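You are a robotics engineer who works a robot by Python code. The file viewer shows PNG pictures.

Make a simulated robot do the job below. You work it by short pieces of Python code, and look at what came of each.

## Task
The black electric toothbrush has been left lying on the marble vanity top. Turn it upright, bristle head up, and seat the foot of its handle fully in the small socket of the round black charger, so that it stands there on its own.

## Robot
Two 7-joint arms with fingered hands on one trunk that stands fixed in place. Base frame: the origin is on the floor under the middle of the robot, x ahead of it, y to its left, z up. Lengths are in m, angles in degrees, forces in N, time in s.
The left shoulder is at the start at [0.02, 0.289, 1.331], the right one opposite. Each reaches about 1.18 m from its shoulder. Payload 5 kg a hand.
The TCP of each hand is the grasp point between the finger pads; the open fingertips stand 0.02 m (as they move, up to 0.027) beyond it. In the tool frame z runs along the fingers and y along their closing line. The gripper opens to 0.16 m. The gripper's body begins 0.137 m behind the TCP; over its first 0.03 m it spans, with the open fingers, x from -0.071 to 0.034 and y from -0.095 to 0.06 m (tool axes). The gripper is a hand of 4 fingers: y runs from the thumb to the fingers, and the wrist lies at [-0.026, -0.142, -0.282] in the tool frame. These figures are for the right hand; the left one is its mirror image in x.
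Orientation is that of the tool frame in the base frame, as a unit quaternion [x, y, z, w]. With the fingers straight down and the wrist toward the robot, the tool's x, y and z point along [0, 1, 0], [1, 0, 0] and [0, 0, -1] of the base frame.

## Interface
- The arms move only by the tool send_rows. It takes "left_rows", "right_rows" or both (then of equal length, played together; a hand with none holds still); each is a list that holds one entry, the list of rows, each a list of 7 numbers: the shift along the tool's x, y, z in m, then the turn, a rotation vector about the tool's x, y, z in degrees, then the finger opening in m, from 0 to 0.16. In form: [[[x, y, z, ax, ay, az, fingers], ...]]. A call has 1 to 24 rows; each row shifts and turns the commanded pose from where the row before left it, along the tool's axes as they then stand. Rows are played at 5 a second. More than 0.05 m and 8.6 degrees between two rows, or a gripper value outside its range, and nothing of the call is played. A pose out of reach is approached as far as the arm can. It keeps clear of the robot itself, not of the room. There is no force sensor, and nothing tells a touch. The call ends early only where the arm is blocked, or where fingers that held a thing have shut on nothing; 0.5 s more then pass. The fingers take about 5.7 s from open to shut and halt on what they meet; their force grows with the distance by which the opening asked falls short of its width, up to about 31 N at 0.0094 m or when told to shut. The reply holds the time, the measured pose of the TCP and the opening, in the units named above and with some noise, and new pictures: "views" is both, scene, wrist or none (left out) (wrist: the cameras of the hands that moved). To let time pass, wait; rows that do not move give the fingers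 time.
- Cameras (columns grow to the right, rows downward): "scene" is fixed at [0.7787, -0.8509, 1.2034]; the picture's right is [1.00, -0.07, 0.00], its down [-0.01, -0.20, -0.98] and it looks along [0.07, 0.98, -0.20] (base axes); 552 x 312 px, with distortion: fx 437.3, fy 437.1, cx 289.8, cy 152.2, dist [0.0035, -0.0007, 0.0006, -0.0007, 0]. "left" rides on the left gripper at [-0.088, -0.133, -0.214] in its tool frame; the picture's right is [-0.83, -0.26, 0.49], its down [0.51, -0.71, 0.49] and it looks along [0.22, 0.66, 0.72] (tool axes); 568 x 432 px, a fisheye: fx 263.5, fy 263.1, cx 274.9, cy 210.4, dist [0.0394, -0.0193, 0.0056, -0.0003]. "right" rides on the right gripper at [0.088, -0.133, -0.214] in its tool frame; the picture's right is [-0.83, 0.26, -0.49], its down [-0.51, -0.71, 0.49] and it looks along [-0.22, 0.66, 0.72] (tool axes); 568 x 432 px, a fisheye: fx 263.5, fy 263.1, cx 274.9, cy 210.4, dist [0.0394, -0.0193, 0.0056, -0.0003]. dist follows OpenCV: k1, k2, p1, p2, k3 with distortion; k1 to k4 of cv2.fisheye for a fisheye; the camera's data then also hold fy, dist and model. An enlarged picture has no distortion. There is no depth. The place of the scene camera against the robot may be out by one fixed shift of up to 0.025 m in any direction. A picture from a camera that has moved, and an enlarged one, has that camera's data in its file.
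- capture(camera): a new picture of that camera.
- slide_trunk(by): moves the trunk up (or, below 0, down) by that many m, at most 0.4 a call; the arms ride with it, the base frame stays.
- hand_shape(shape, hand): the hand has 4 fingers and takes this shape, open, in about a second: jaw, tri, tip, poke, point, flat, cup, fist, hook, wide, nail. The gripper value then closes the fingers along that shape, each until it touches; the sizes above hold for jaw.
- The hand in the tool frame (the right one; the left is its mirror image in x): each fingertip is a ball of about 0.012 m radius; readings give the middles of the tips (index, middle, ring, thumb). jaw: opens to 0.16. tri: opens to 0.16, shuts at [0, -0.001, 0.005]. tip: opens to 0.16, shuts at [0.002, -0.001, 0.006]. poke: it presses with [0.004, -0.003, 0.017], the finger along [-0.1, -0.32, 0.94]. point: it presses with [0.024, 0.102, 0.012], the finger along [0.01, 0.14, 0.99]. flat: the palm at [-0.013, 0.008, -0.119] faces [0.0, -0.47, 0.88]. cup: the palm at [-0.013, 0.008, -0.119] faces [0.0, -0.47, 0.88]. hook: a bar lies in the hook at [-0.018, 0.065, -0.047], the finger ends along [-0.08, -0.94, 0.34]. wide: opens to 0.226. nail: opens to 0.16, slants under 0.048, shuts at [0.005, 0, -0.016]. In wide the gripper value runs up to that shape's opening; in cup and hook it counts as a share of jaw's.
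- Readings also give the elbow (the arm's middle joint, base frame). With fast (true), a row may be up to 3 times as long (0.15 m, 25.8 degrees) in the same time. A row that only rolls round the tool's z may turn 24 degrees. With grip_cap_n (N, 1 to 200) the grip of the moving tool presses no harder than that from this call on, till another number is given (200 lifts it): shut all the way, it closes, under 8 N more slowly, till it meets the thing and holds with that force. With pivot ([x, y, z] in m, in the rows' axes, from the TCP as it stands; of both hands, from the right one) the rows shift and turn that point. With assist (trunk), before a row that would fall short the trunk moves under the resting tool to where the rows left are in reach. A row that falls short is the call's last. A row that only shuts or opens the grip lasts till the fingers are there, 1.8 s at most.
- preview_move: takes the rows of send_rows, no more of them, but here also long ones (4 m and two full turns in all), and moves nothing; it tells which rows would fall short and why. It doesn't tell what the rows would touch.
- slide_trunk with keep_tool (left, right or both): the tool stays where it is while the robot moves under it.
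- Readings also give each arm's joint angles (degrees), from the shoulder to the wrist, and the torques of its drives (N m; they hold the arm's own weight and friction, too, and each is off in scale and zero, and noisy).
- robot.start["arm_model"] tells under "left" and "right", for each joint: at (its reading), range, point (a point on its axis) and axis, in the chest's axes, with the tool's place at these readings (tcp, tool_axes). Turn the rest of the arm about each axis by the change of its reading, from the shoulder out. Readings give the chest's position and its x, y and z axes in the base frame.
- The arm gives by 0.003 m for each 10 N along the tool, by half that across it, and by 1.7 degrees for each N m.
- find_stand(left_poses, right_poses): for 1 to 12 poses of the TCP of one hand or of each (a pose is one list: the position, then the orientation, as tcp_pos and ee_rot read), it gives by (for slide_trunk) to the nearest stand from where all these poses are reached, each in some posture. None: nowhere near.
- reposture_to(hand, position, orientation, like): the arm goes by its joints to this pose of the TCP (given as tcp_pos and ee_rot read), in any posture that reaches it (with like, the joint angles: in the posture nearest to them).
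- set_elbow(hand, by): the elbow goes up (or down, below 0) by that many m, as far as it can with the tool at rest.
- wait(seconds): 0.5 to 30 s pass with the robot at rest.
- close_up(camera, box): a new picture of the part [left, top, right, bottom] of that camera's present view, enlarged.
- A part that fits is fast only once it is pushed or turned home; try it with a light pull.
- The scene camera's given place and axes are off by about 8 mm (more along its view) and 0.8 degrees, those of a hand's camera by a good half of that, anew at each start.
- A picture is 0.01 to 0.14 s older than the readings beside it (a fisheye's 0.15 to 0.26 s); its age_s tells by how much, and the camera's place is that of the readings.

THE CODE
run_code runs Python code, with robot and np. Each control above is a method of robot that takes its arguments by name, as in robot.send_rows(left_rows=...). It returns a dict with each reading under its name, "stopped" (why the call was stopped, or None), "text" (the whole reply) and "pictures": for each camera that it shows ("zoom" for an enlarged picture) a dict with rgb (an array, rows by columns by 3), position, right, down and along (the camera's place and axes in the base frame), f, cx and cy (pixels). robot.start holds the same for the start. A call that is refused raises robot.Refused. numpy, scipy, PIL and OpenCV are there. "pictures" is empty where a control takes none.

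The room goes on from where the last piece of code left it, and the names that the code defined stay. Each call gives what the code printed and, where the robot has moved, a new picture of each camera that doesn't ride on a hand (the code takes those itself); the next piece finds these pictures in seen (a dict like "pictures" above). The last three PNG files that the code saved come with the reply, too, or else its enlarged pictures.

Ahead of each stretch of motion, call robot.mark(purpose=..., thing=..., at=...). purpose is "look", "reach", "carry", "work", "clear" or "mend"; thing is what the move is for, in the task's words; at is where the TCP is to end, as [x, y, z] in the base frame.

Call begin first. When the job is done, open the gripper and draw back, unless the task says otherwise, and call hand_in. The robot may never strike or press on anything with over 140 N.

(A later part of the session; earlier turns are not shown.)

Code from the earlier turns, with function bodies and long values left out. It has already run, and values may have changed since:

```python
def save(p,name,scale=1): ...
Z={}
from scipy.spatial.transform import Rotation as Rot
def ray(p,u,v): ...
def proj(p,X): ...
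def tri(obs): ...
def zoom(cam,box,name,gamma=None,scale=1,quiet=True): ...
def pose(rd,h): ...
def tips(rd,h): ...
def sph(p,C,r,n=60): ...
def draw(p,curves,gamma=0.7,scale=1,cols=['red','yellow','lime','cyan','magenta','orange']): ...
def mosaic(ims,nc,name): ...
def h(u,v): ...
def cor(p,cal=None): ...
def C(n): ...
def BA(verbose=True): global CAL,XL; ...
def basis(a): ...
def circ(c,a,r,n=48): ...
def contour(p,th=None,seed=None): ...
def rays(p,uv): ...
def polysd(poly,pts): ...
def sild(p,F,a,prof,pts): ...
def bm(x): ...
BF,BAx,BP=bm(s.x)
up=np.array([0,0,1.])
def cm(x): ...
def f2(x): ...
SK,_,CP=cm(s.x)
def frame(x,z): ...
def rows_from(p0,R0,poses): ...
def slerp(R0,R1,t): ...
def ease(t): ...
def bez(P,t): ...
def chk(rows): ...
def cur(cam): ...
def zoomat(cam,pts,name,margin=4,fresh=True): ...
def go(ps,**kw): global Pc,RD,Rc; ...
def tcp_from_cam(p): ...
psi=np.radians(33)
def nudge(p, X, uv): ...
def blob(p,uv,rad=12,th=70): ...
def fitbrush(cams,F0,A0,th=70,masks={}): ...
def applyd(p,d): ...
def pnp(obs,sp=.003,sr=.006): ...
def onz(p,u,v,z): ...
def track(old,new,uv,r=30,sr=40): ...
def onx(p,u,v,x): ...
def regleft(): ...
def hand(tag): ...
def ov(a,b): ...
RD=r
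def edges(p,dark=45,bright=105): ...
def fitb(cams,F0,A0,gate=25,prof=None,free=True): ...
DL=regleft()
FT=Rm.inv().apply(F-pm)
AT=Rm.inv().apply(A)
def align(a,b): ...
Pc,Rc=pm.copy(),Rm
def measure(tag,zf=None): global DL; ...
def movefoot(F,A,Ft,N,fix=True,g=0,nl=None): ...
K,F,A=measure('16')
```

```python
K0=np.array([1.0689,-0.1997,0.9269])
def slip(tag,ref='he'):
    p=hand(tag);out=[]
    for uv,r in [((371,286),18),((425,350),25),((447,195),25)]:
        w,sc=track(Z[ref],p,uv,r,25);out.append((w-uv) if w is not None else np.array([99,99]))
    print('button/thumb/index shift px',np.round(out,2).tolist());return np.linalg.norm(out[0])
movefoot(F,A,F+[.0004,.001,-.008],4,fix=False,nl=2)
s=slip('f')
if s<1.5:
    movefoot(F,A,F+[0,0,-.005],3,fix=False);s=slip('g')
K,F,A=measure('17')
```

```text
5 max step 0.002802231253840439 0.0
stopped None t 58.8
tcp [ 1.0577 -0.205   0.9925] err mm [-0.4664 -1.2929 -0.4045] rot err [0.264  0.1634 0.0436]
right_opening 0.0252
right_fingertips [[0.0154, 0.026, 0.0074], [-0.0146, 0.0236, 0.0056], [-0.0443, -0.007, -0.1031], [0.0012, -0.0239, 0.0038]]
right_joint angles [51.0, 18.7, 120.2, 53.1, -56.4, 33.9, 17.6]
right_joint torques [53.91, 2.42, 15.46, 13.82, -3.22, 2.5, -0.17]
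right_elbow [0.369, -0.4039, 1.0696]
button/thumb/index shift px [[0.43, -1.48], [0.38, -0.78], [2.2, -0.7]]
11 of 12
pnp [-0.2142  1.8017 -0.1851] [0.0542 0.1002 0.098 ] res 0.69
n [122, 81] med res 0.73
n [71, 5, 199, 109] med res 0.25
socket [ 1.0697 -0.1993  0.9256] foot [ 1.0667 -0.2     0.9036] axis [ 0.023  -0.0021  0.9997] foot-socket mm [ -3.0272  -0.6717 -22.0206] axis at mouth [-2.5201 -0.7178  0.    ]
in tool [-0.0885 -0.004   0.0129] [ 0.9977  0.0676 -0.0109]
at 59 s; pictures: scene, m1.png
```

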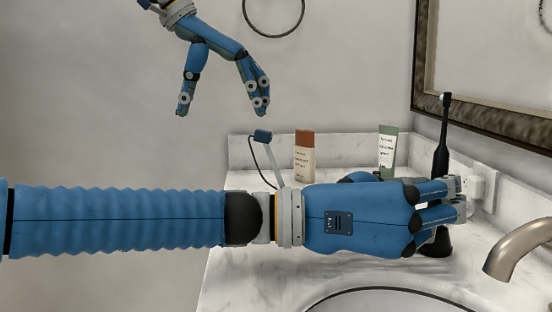

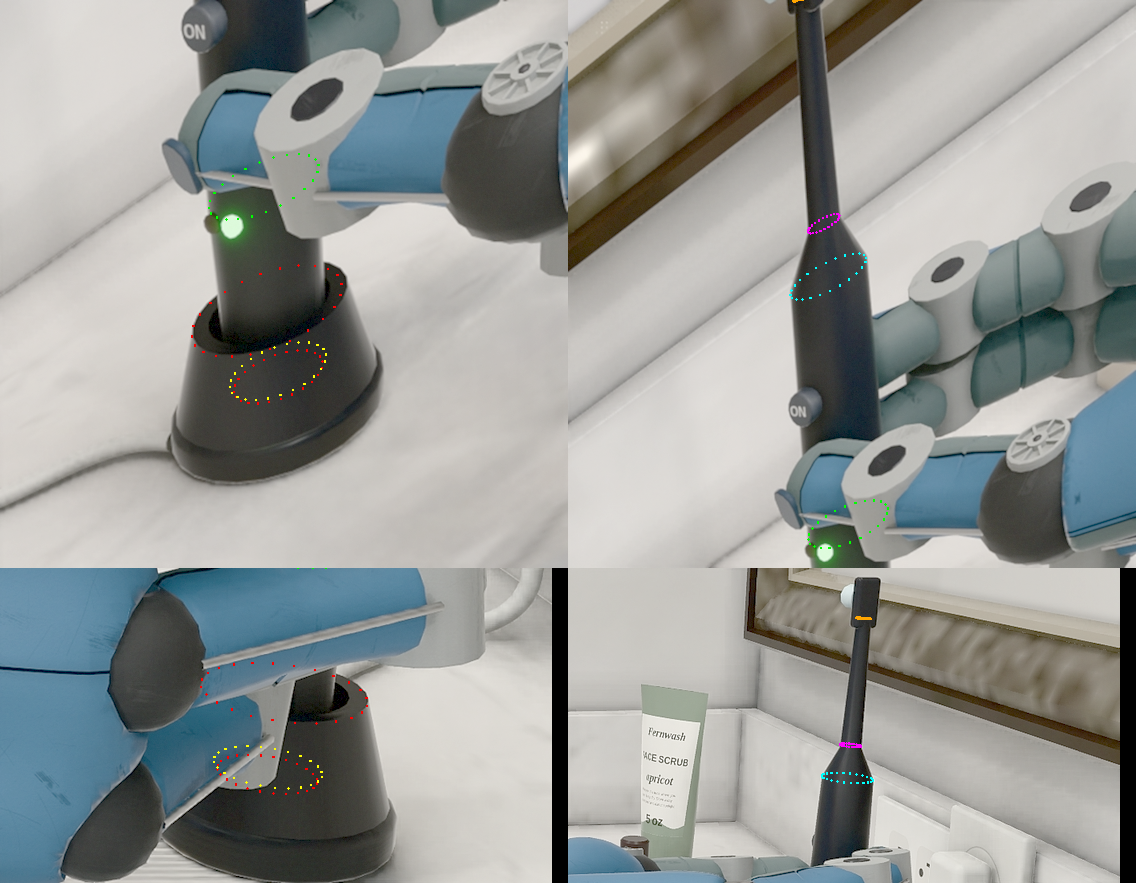

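```python
movefoot(F,A,np.array([K0[0]-.0003,K0[1],F[2]-.003]),4,fix=True,nl=3)
s=slip('g')
K,F,A=measure('18')
```

```text
5 max step 0.0011633508903532836 0.6377951426972952
stopped None t 60.4
tcp [ 1.0565 -0.2057  0.9896] err mm [-1.3624 -2.4717 -0.0976] rot err [ 0.1755 -0.099   0.0966]
right_opening 0.0252
right_fingertips [[0.0154, 0.026, 0.0074], [-0.0146, 0.0236, 0.0056], [-0.0443, -0.007, -0.1031], [0.0012, -0.0239, 0.0038]]
right_joint angles [51.1, 17.8, 119.4, 50.6, -61.4, 34.4, 23.0]
right_joint torques [51.25, 2.21, 13.38, 12.2, -2.97, 2.21, -0.14]
right_elbow [0.3679, -0.3936, 1.0761]
button/thumb/index shift px [[0.1, -1.69], [0.24, -0.95], [0.92, 0.83]]
11 of 12
pnp [-0.2356  1.4762 -0.2264] [0.0769 0.1067 0.0986] res 0.22
n [115, 59] med res 0.79
n [63, 4, 197, 118] med res 0.22
socket [ 1.0698 -0.199   0.9253] foot [ 1.0687 -0.1999  0.8996] axis [ 0.0022 -0.0002  1.    ] foot-socket mm [ -1.0832  -0.9058 -25.7454] axis at mouth [-1.0273 -0.9121  0.    ]
in tool [-0.0898 -0.0047  0.0141] [ 0.9973  0.0727 -0.0062]
at 60 s; pictures: scene, m1.png
```

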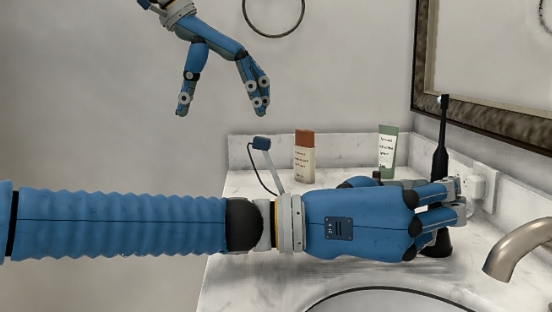

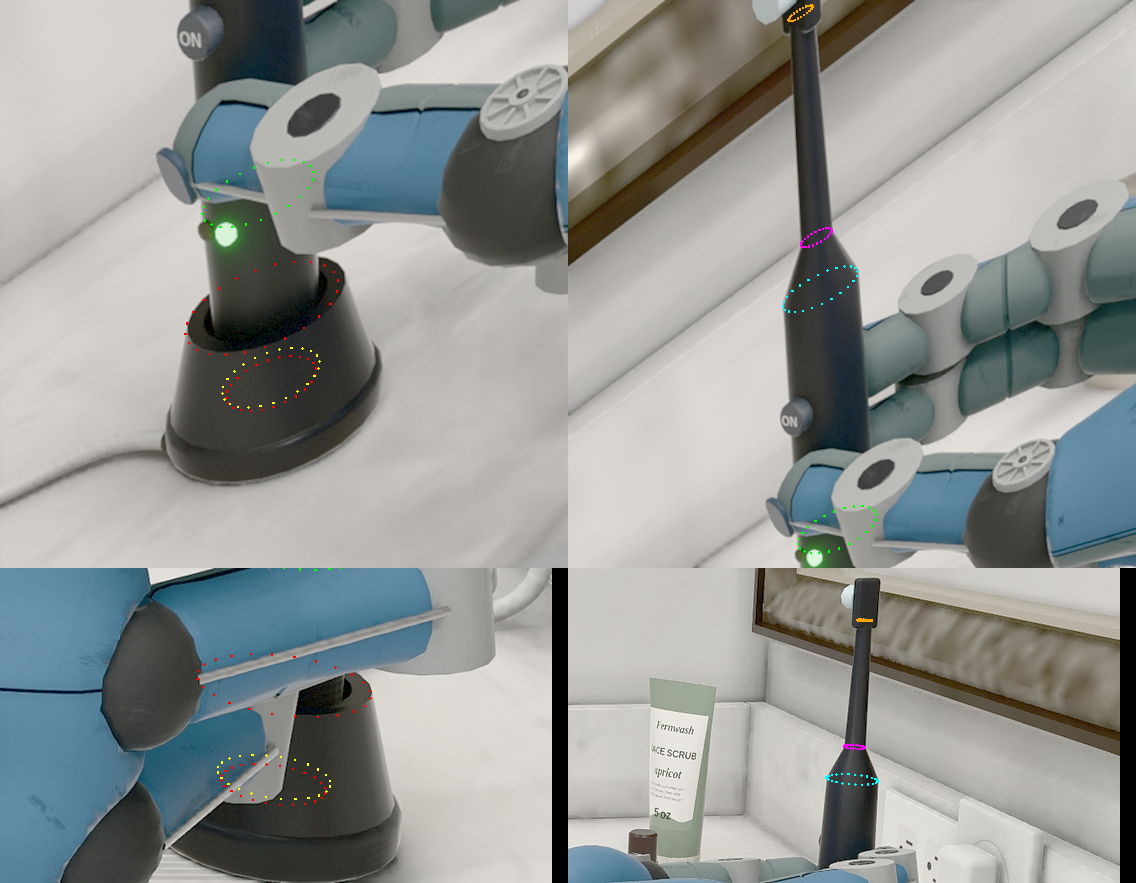

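```python
movefoot(F,A,F+[0,0,-.0035],3,fix=False)
s=slip('h','hg')
K,F,A=measure('19')
ov('hg','hh').save('o2.png')
```

```text
4 max step 0.0016851851851852344 0.0
stopped None t 61.5
tcp [ 1.0575 -0.2044  0.9899] err mm [-0.3624 -1.1717  3.7024] rot err [ 0.4237 -0.3697 -0.0461]
right_opening 0.0253
right_fingertips [[0.0154, 0.026, 0.0074], [-0.0146, 0.0236, 0.0056], [-0.0443, -0.007, -0.1031], [0.0012, -0.0239, 0.0038]]
right_joint angles [51.2, 17.6, 119.1, 50.0, -62.1, 34.5, 23.9]
right_joint torques [47.92, 3.06, 10.96, 11.24, -2.4, 1.66, -0.44]
right_elbow [0.3703, -0.3953, 1.0723]
button/thumb/index shift px [[-2.08, -1.5], [-1.33, -1.45], [-0.05, -0.07]]
11 of 12
pnp [-0.2608  1.8799 -0.1973] [0.0457 0.0962 0.0814] res 0.56
n [116, 70] med res 0.74
n [63, 5, 190, 119] med res 0.21
socket [ 1.0699 -0.1992  0.9254] foot [ 1.0689 -0.1997  0.8995] axis [-0.0016 -0.0004  1.    ] foot-socket mm [ -0.9708  -0.477  -25.9192] axis at mouth [-1.0134 -0.4866  0.    ]
in tool [-0.0903 -0.0041  0.0123] [ 0.9976  0.0697 -0.0032]
at 62 s; pictures: scene, m1.png, o2.png
```

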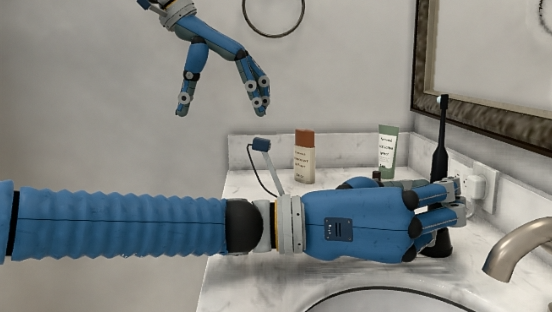

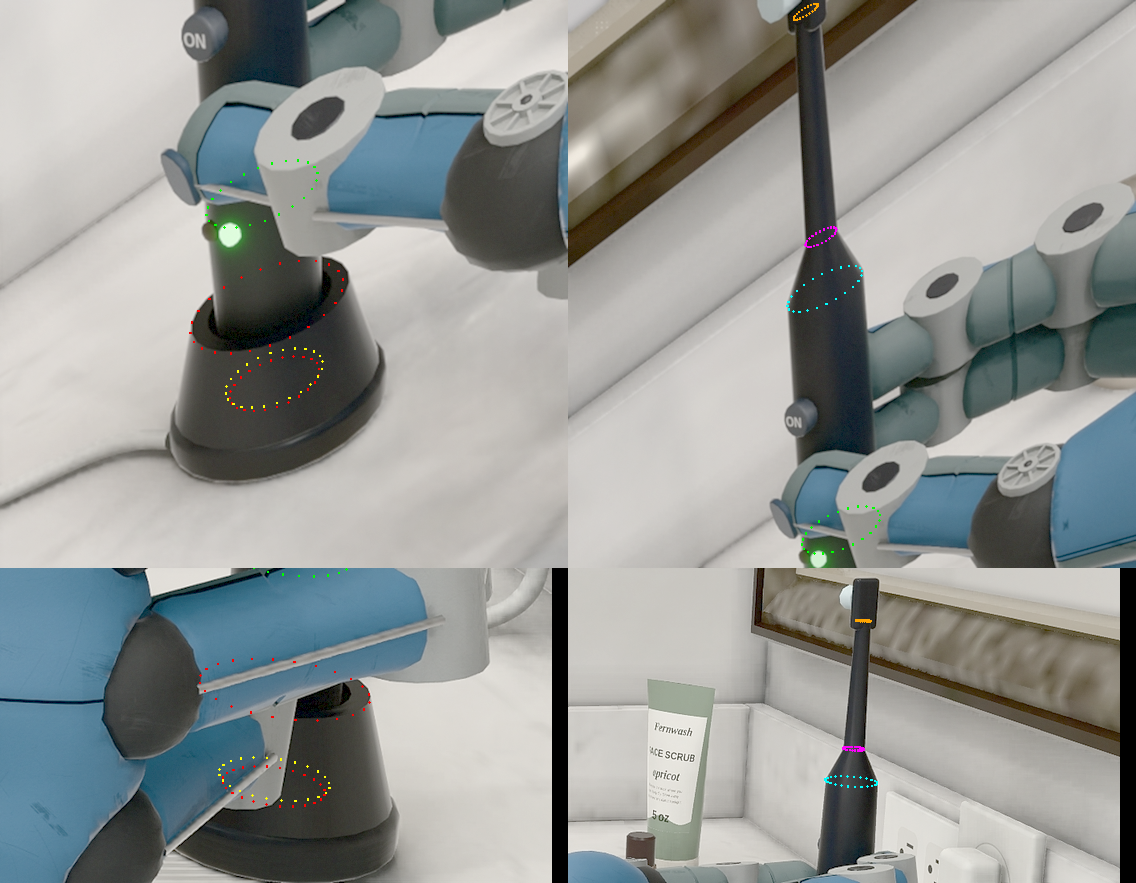

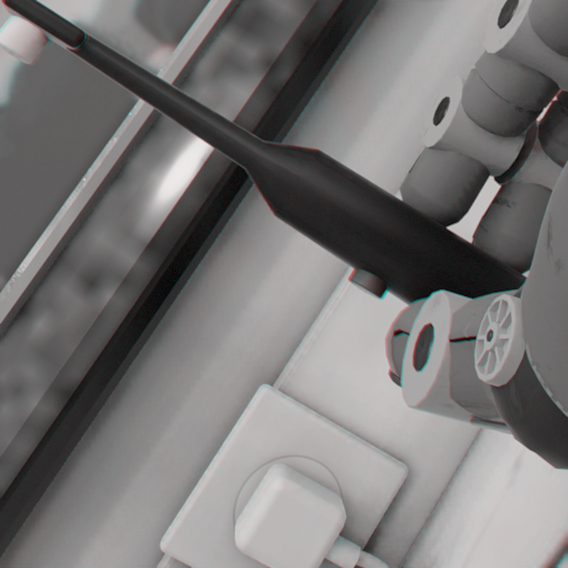

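```python
back=-np.array([np.cos(psi),np.sin(psi),0])
Pend=Pc+back*.15+[0,0,.09]
robot.mark(purpose='clear',thing='black electric toothbrush',at=[float(v) for v in Pend])
a=Pc+[0,0,.0028]
go([(a,Rc,.03),(a,Rc,.06)])
K,F,A=measure('20')
```

```text
2 max step 0.002800000000000025 0.0
stopped None t 63.2
tcp [ 1.0577 -0.204   0.9899] err mm [-0.1624 -0.7717  0.9024] rot err [0.2849 0.1022 0.0915]
right_opening 0.0591
right_fingertips [[0.0147, 0.0422, 0.0066], [-0.0152, 0.0419, 0.0057], [-0.0448, -0.0106, -0.0862], [0.0003, -0.0437, 0.0056]]
right_joint angles [51.2, 17.8, 119.2, 50.5, -61.3, 34.4, 23.0]
right_joint torques [52.28, 3.66, 13.76, 12.54, -2.92, 2.75, -0.34]
right_elbow [0.3694, -0.3978, 1.0722]
11 of 12
pnp [-0.1846  1.5022 -0.1835] [0.0843 0.1055 0.1036] res 0.66
n [129, 57] med res 0.82
n [73, 9, 192, 124] med res 0.32
socket [ 1.0698 -0.1993  0.9254] foot [ 1.0692 -0.1996  0.8996] axis [-0.0045  0.0004  1.    ] foot-socket mm [ -0.5477  -0.2441 -25.7886] axis at mouth [-0.6644 -0.235   0.    ]
in tool [-0.0901 -0.0036  0.013 ] [ 0.9978  0.0651 -0.0134]
at 63 s; pictures: scene, m1.png
```

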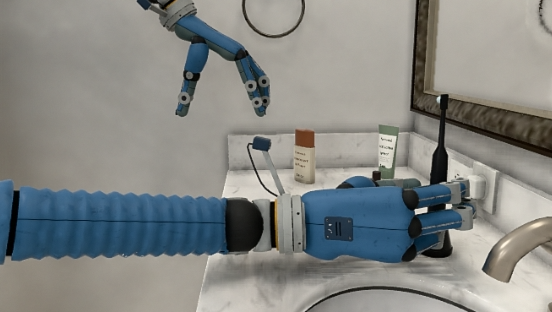

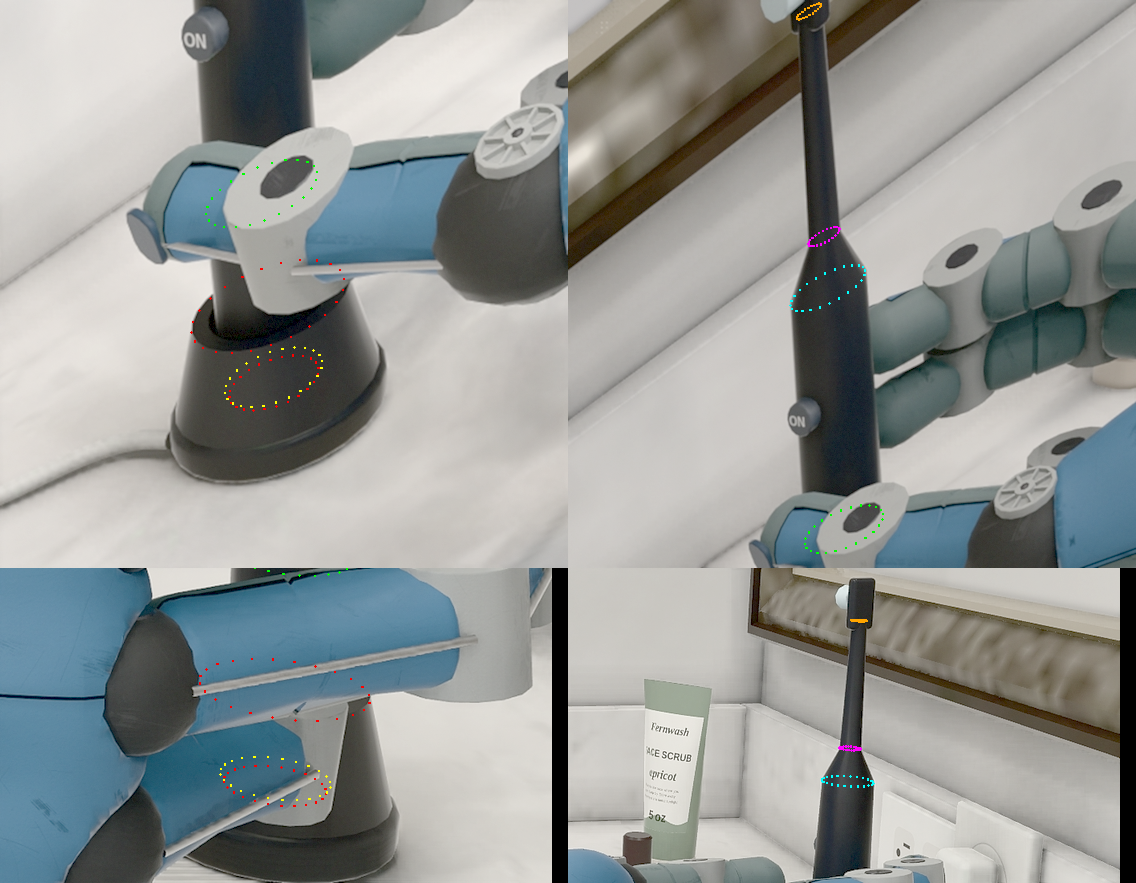

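```python
a=Pc.copy();N=12
ps=[(bez([a,a+back*.08+[0,0,.005],Pend],ease(i/N)),Rc,.06+.04*i/N) for i in range(1,N+1)]
pv=robot.preview_move(right_rows=[rows_from(Pc,Rc,ps)]);print(pv['text'])
if 'every row is in reach' in pv['text']:
    go(ps)
    DL=regleft()
    zoomat('scene',[K0-up*.04,K0+up*.225],'sF',8);zoomat('left',[K0-up*.04,K0+up*.14],'lF',10);zoomat('scene',[K0-up*.04,K0+up*.05],'sG',8)
    zoom('scene',[280,120,420,206],'s_botF',None,None)
    cams=[applyd(C('lF'),DL),C('sF'),C('sG')]
    F,A=fitb(cams,F,A,10);print(F,A,np.degrees(np.arccos(A[2])))
    mosaic([draw(cams[0],[],.6),draw(cur('right'),[]),draw(cams[1],[],.7),draw(cams[2],[circ(K0,up,.0203)],.6),draw(Z['s_bot'],[]),draw(Z['s_botF'],[])],2,'m1.png')
```

```text
every row is in reach
right fingertips at the last pose, as now bent (base frame): [[0.959, -0.317, 1.093], [0.96, -0.319, 1.064], [0.854, -0.327, 1.031], [0.912, -0.247, 1.072]]
12 max step 0.02197730793623934 0.0
stopped None t 66.0
tcp [ 0.9314 -0.2848  1.0754] err mm [-0.6618  0.1242 -0.7976] rot err [0.2077 0.0763 0.0134]
right_opening 0.1009
right_fingertips [[0.015, 0.0621, 0.0073], [-0.0156, 0.0618, 0.0064], [-0.0448, -0.0106, -0.0862], [0.0, -0.0643, 0.0047]]
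right_joint angles [43.8, 41.6, 120.9, 90.6, -39.0, 44.7, 2.9]
right_joint torques [43.32, 11.71, 24.38, 10.83, -4.05, 0.74, -0.23]
right_elbow [0.2782, -0.5632, 1.0859]
11 of 12
pnp [-0.327   1.2506  0.1739] [0.0804 0.1177 0.1128] res 0.55
n [258, 126, 103] med res 0.26
[ 1.0695 -0.1994  0.8994] [-0.0073 -0.0005  1.    ] 0.4168843424424506
at 66 s; pictures: scene, m1.png
```

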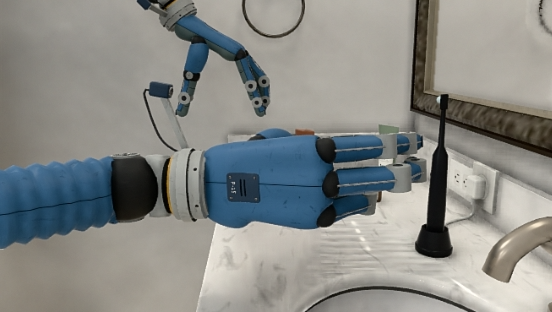

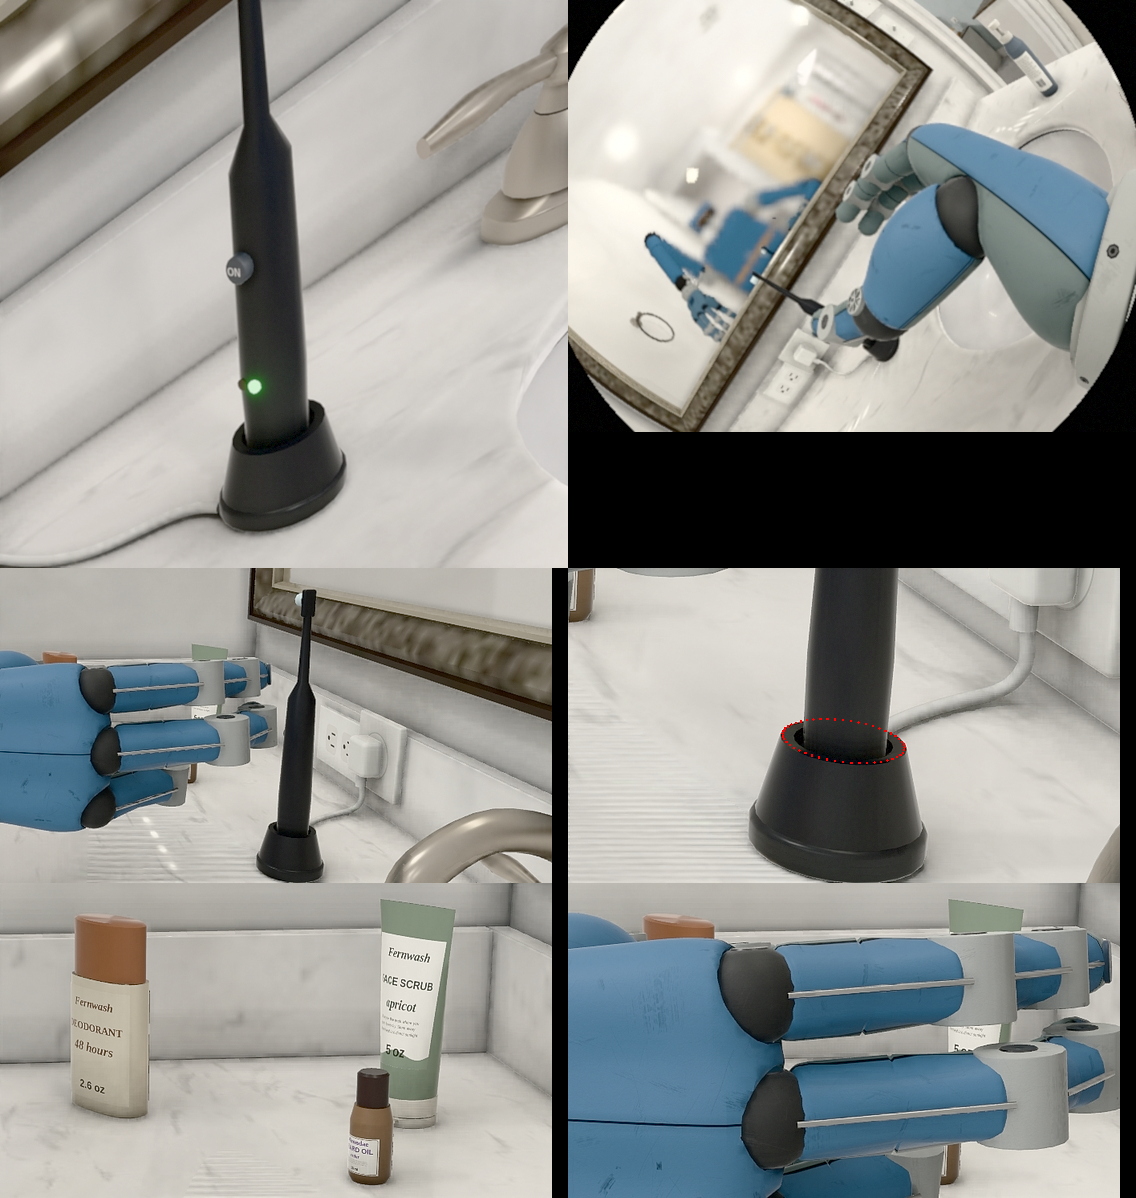

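Request:
hand_in()

```text
Handed in.
```

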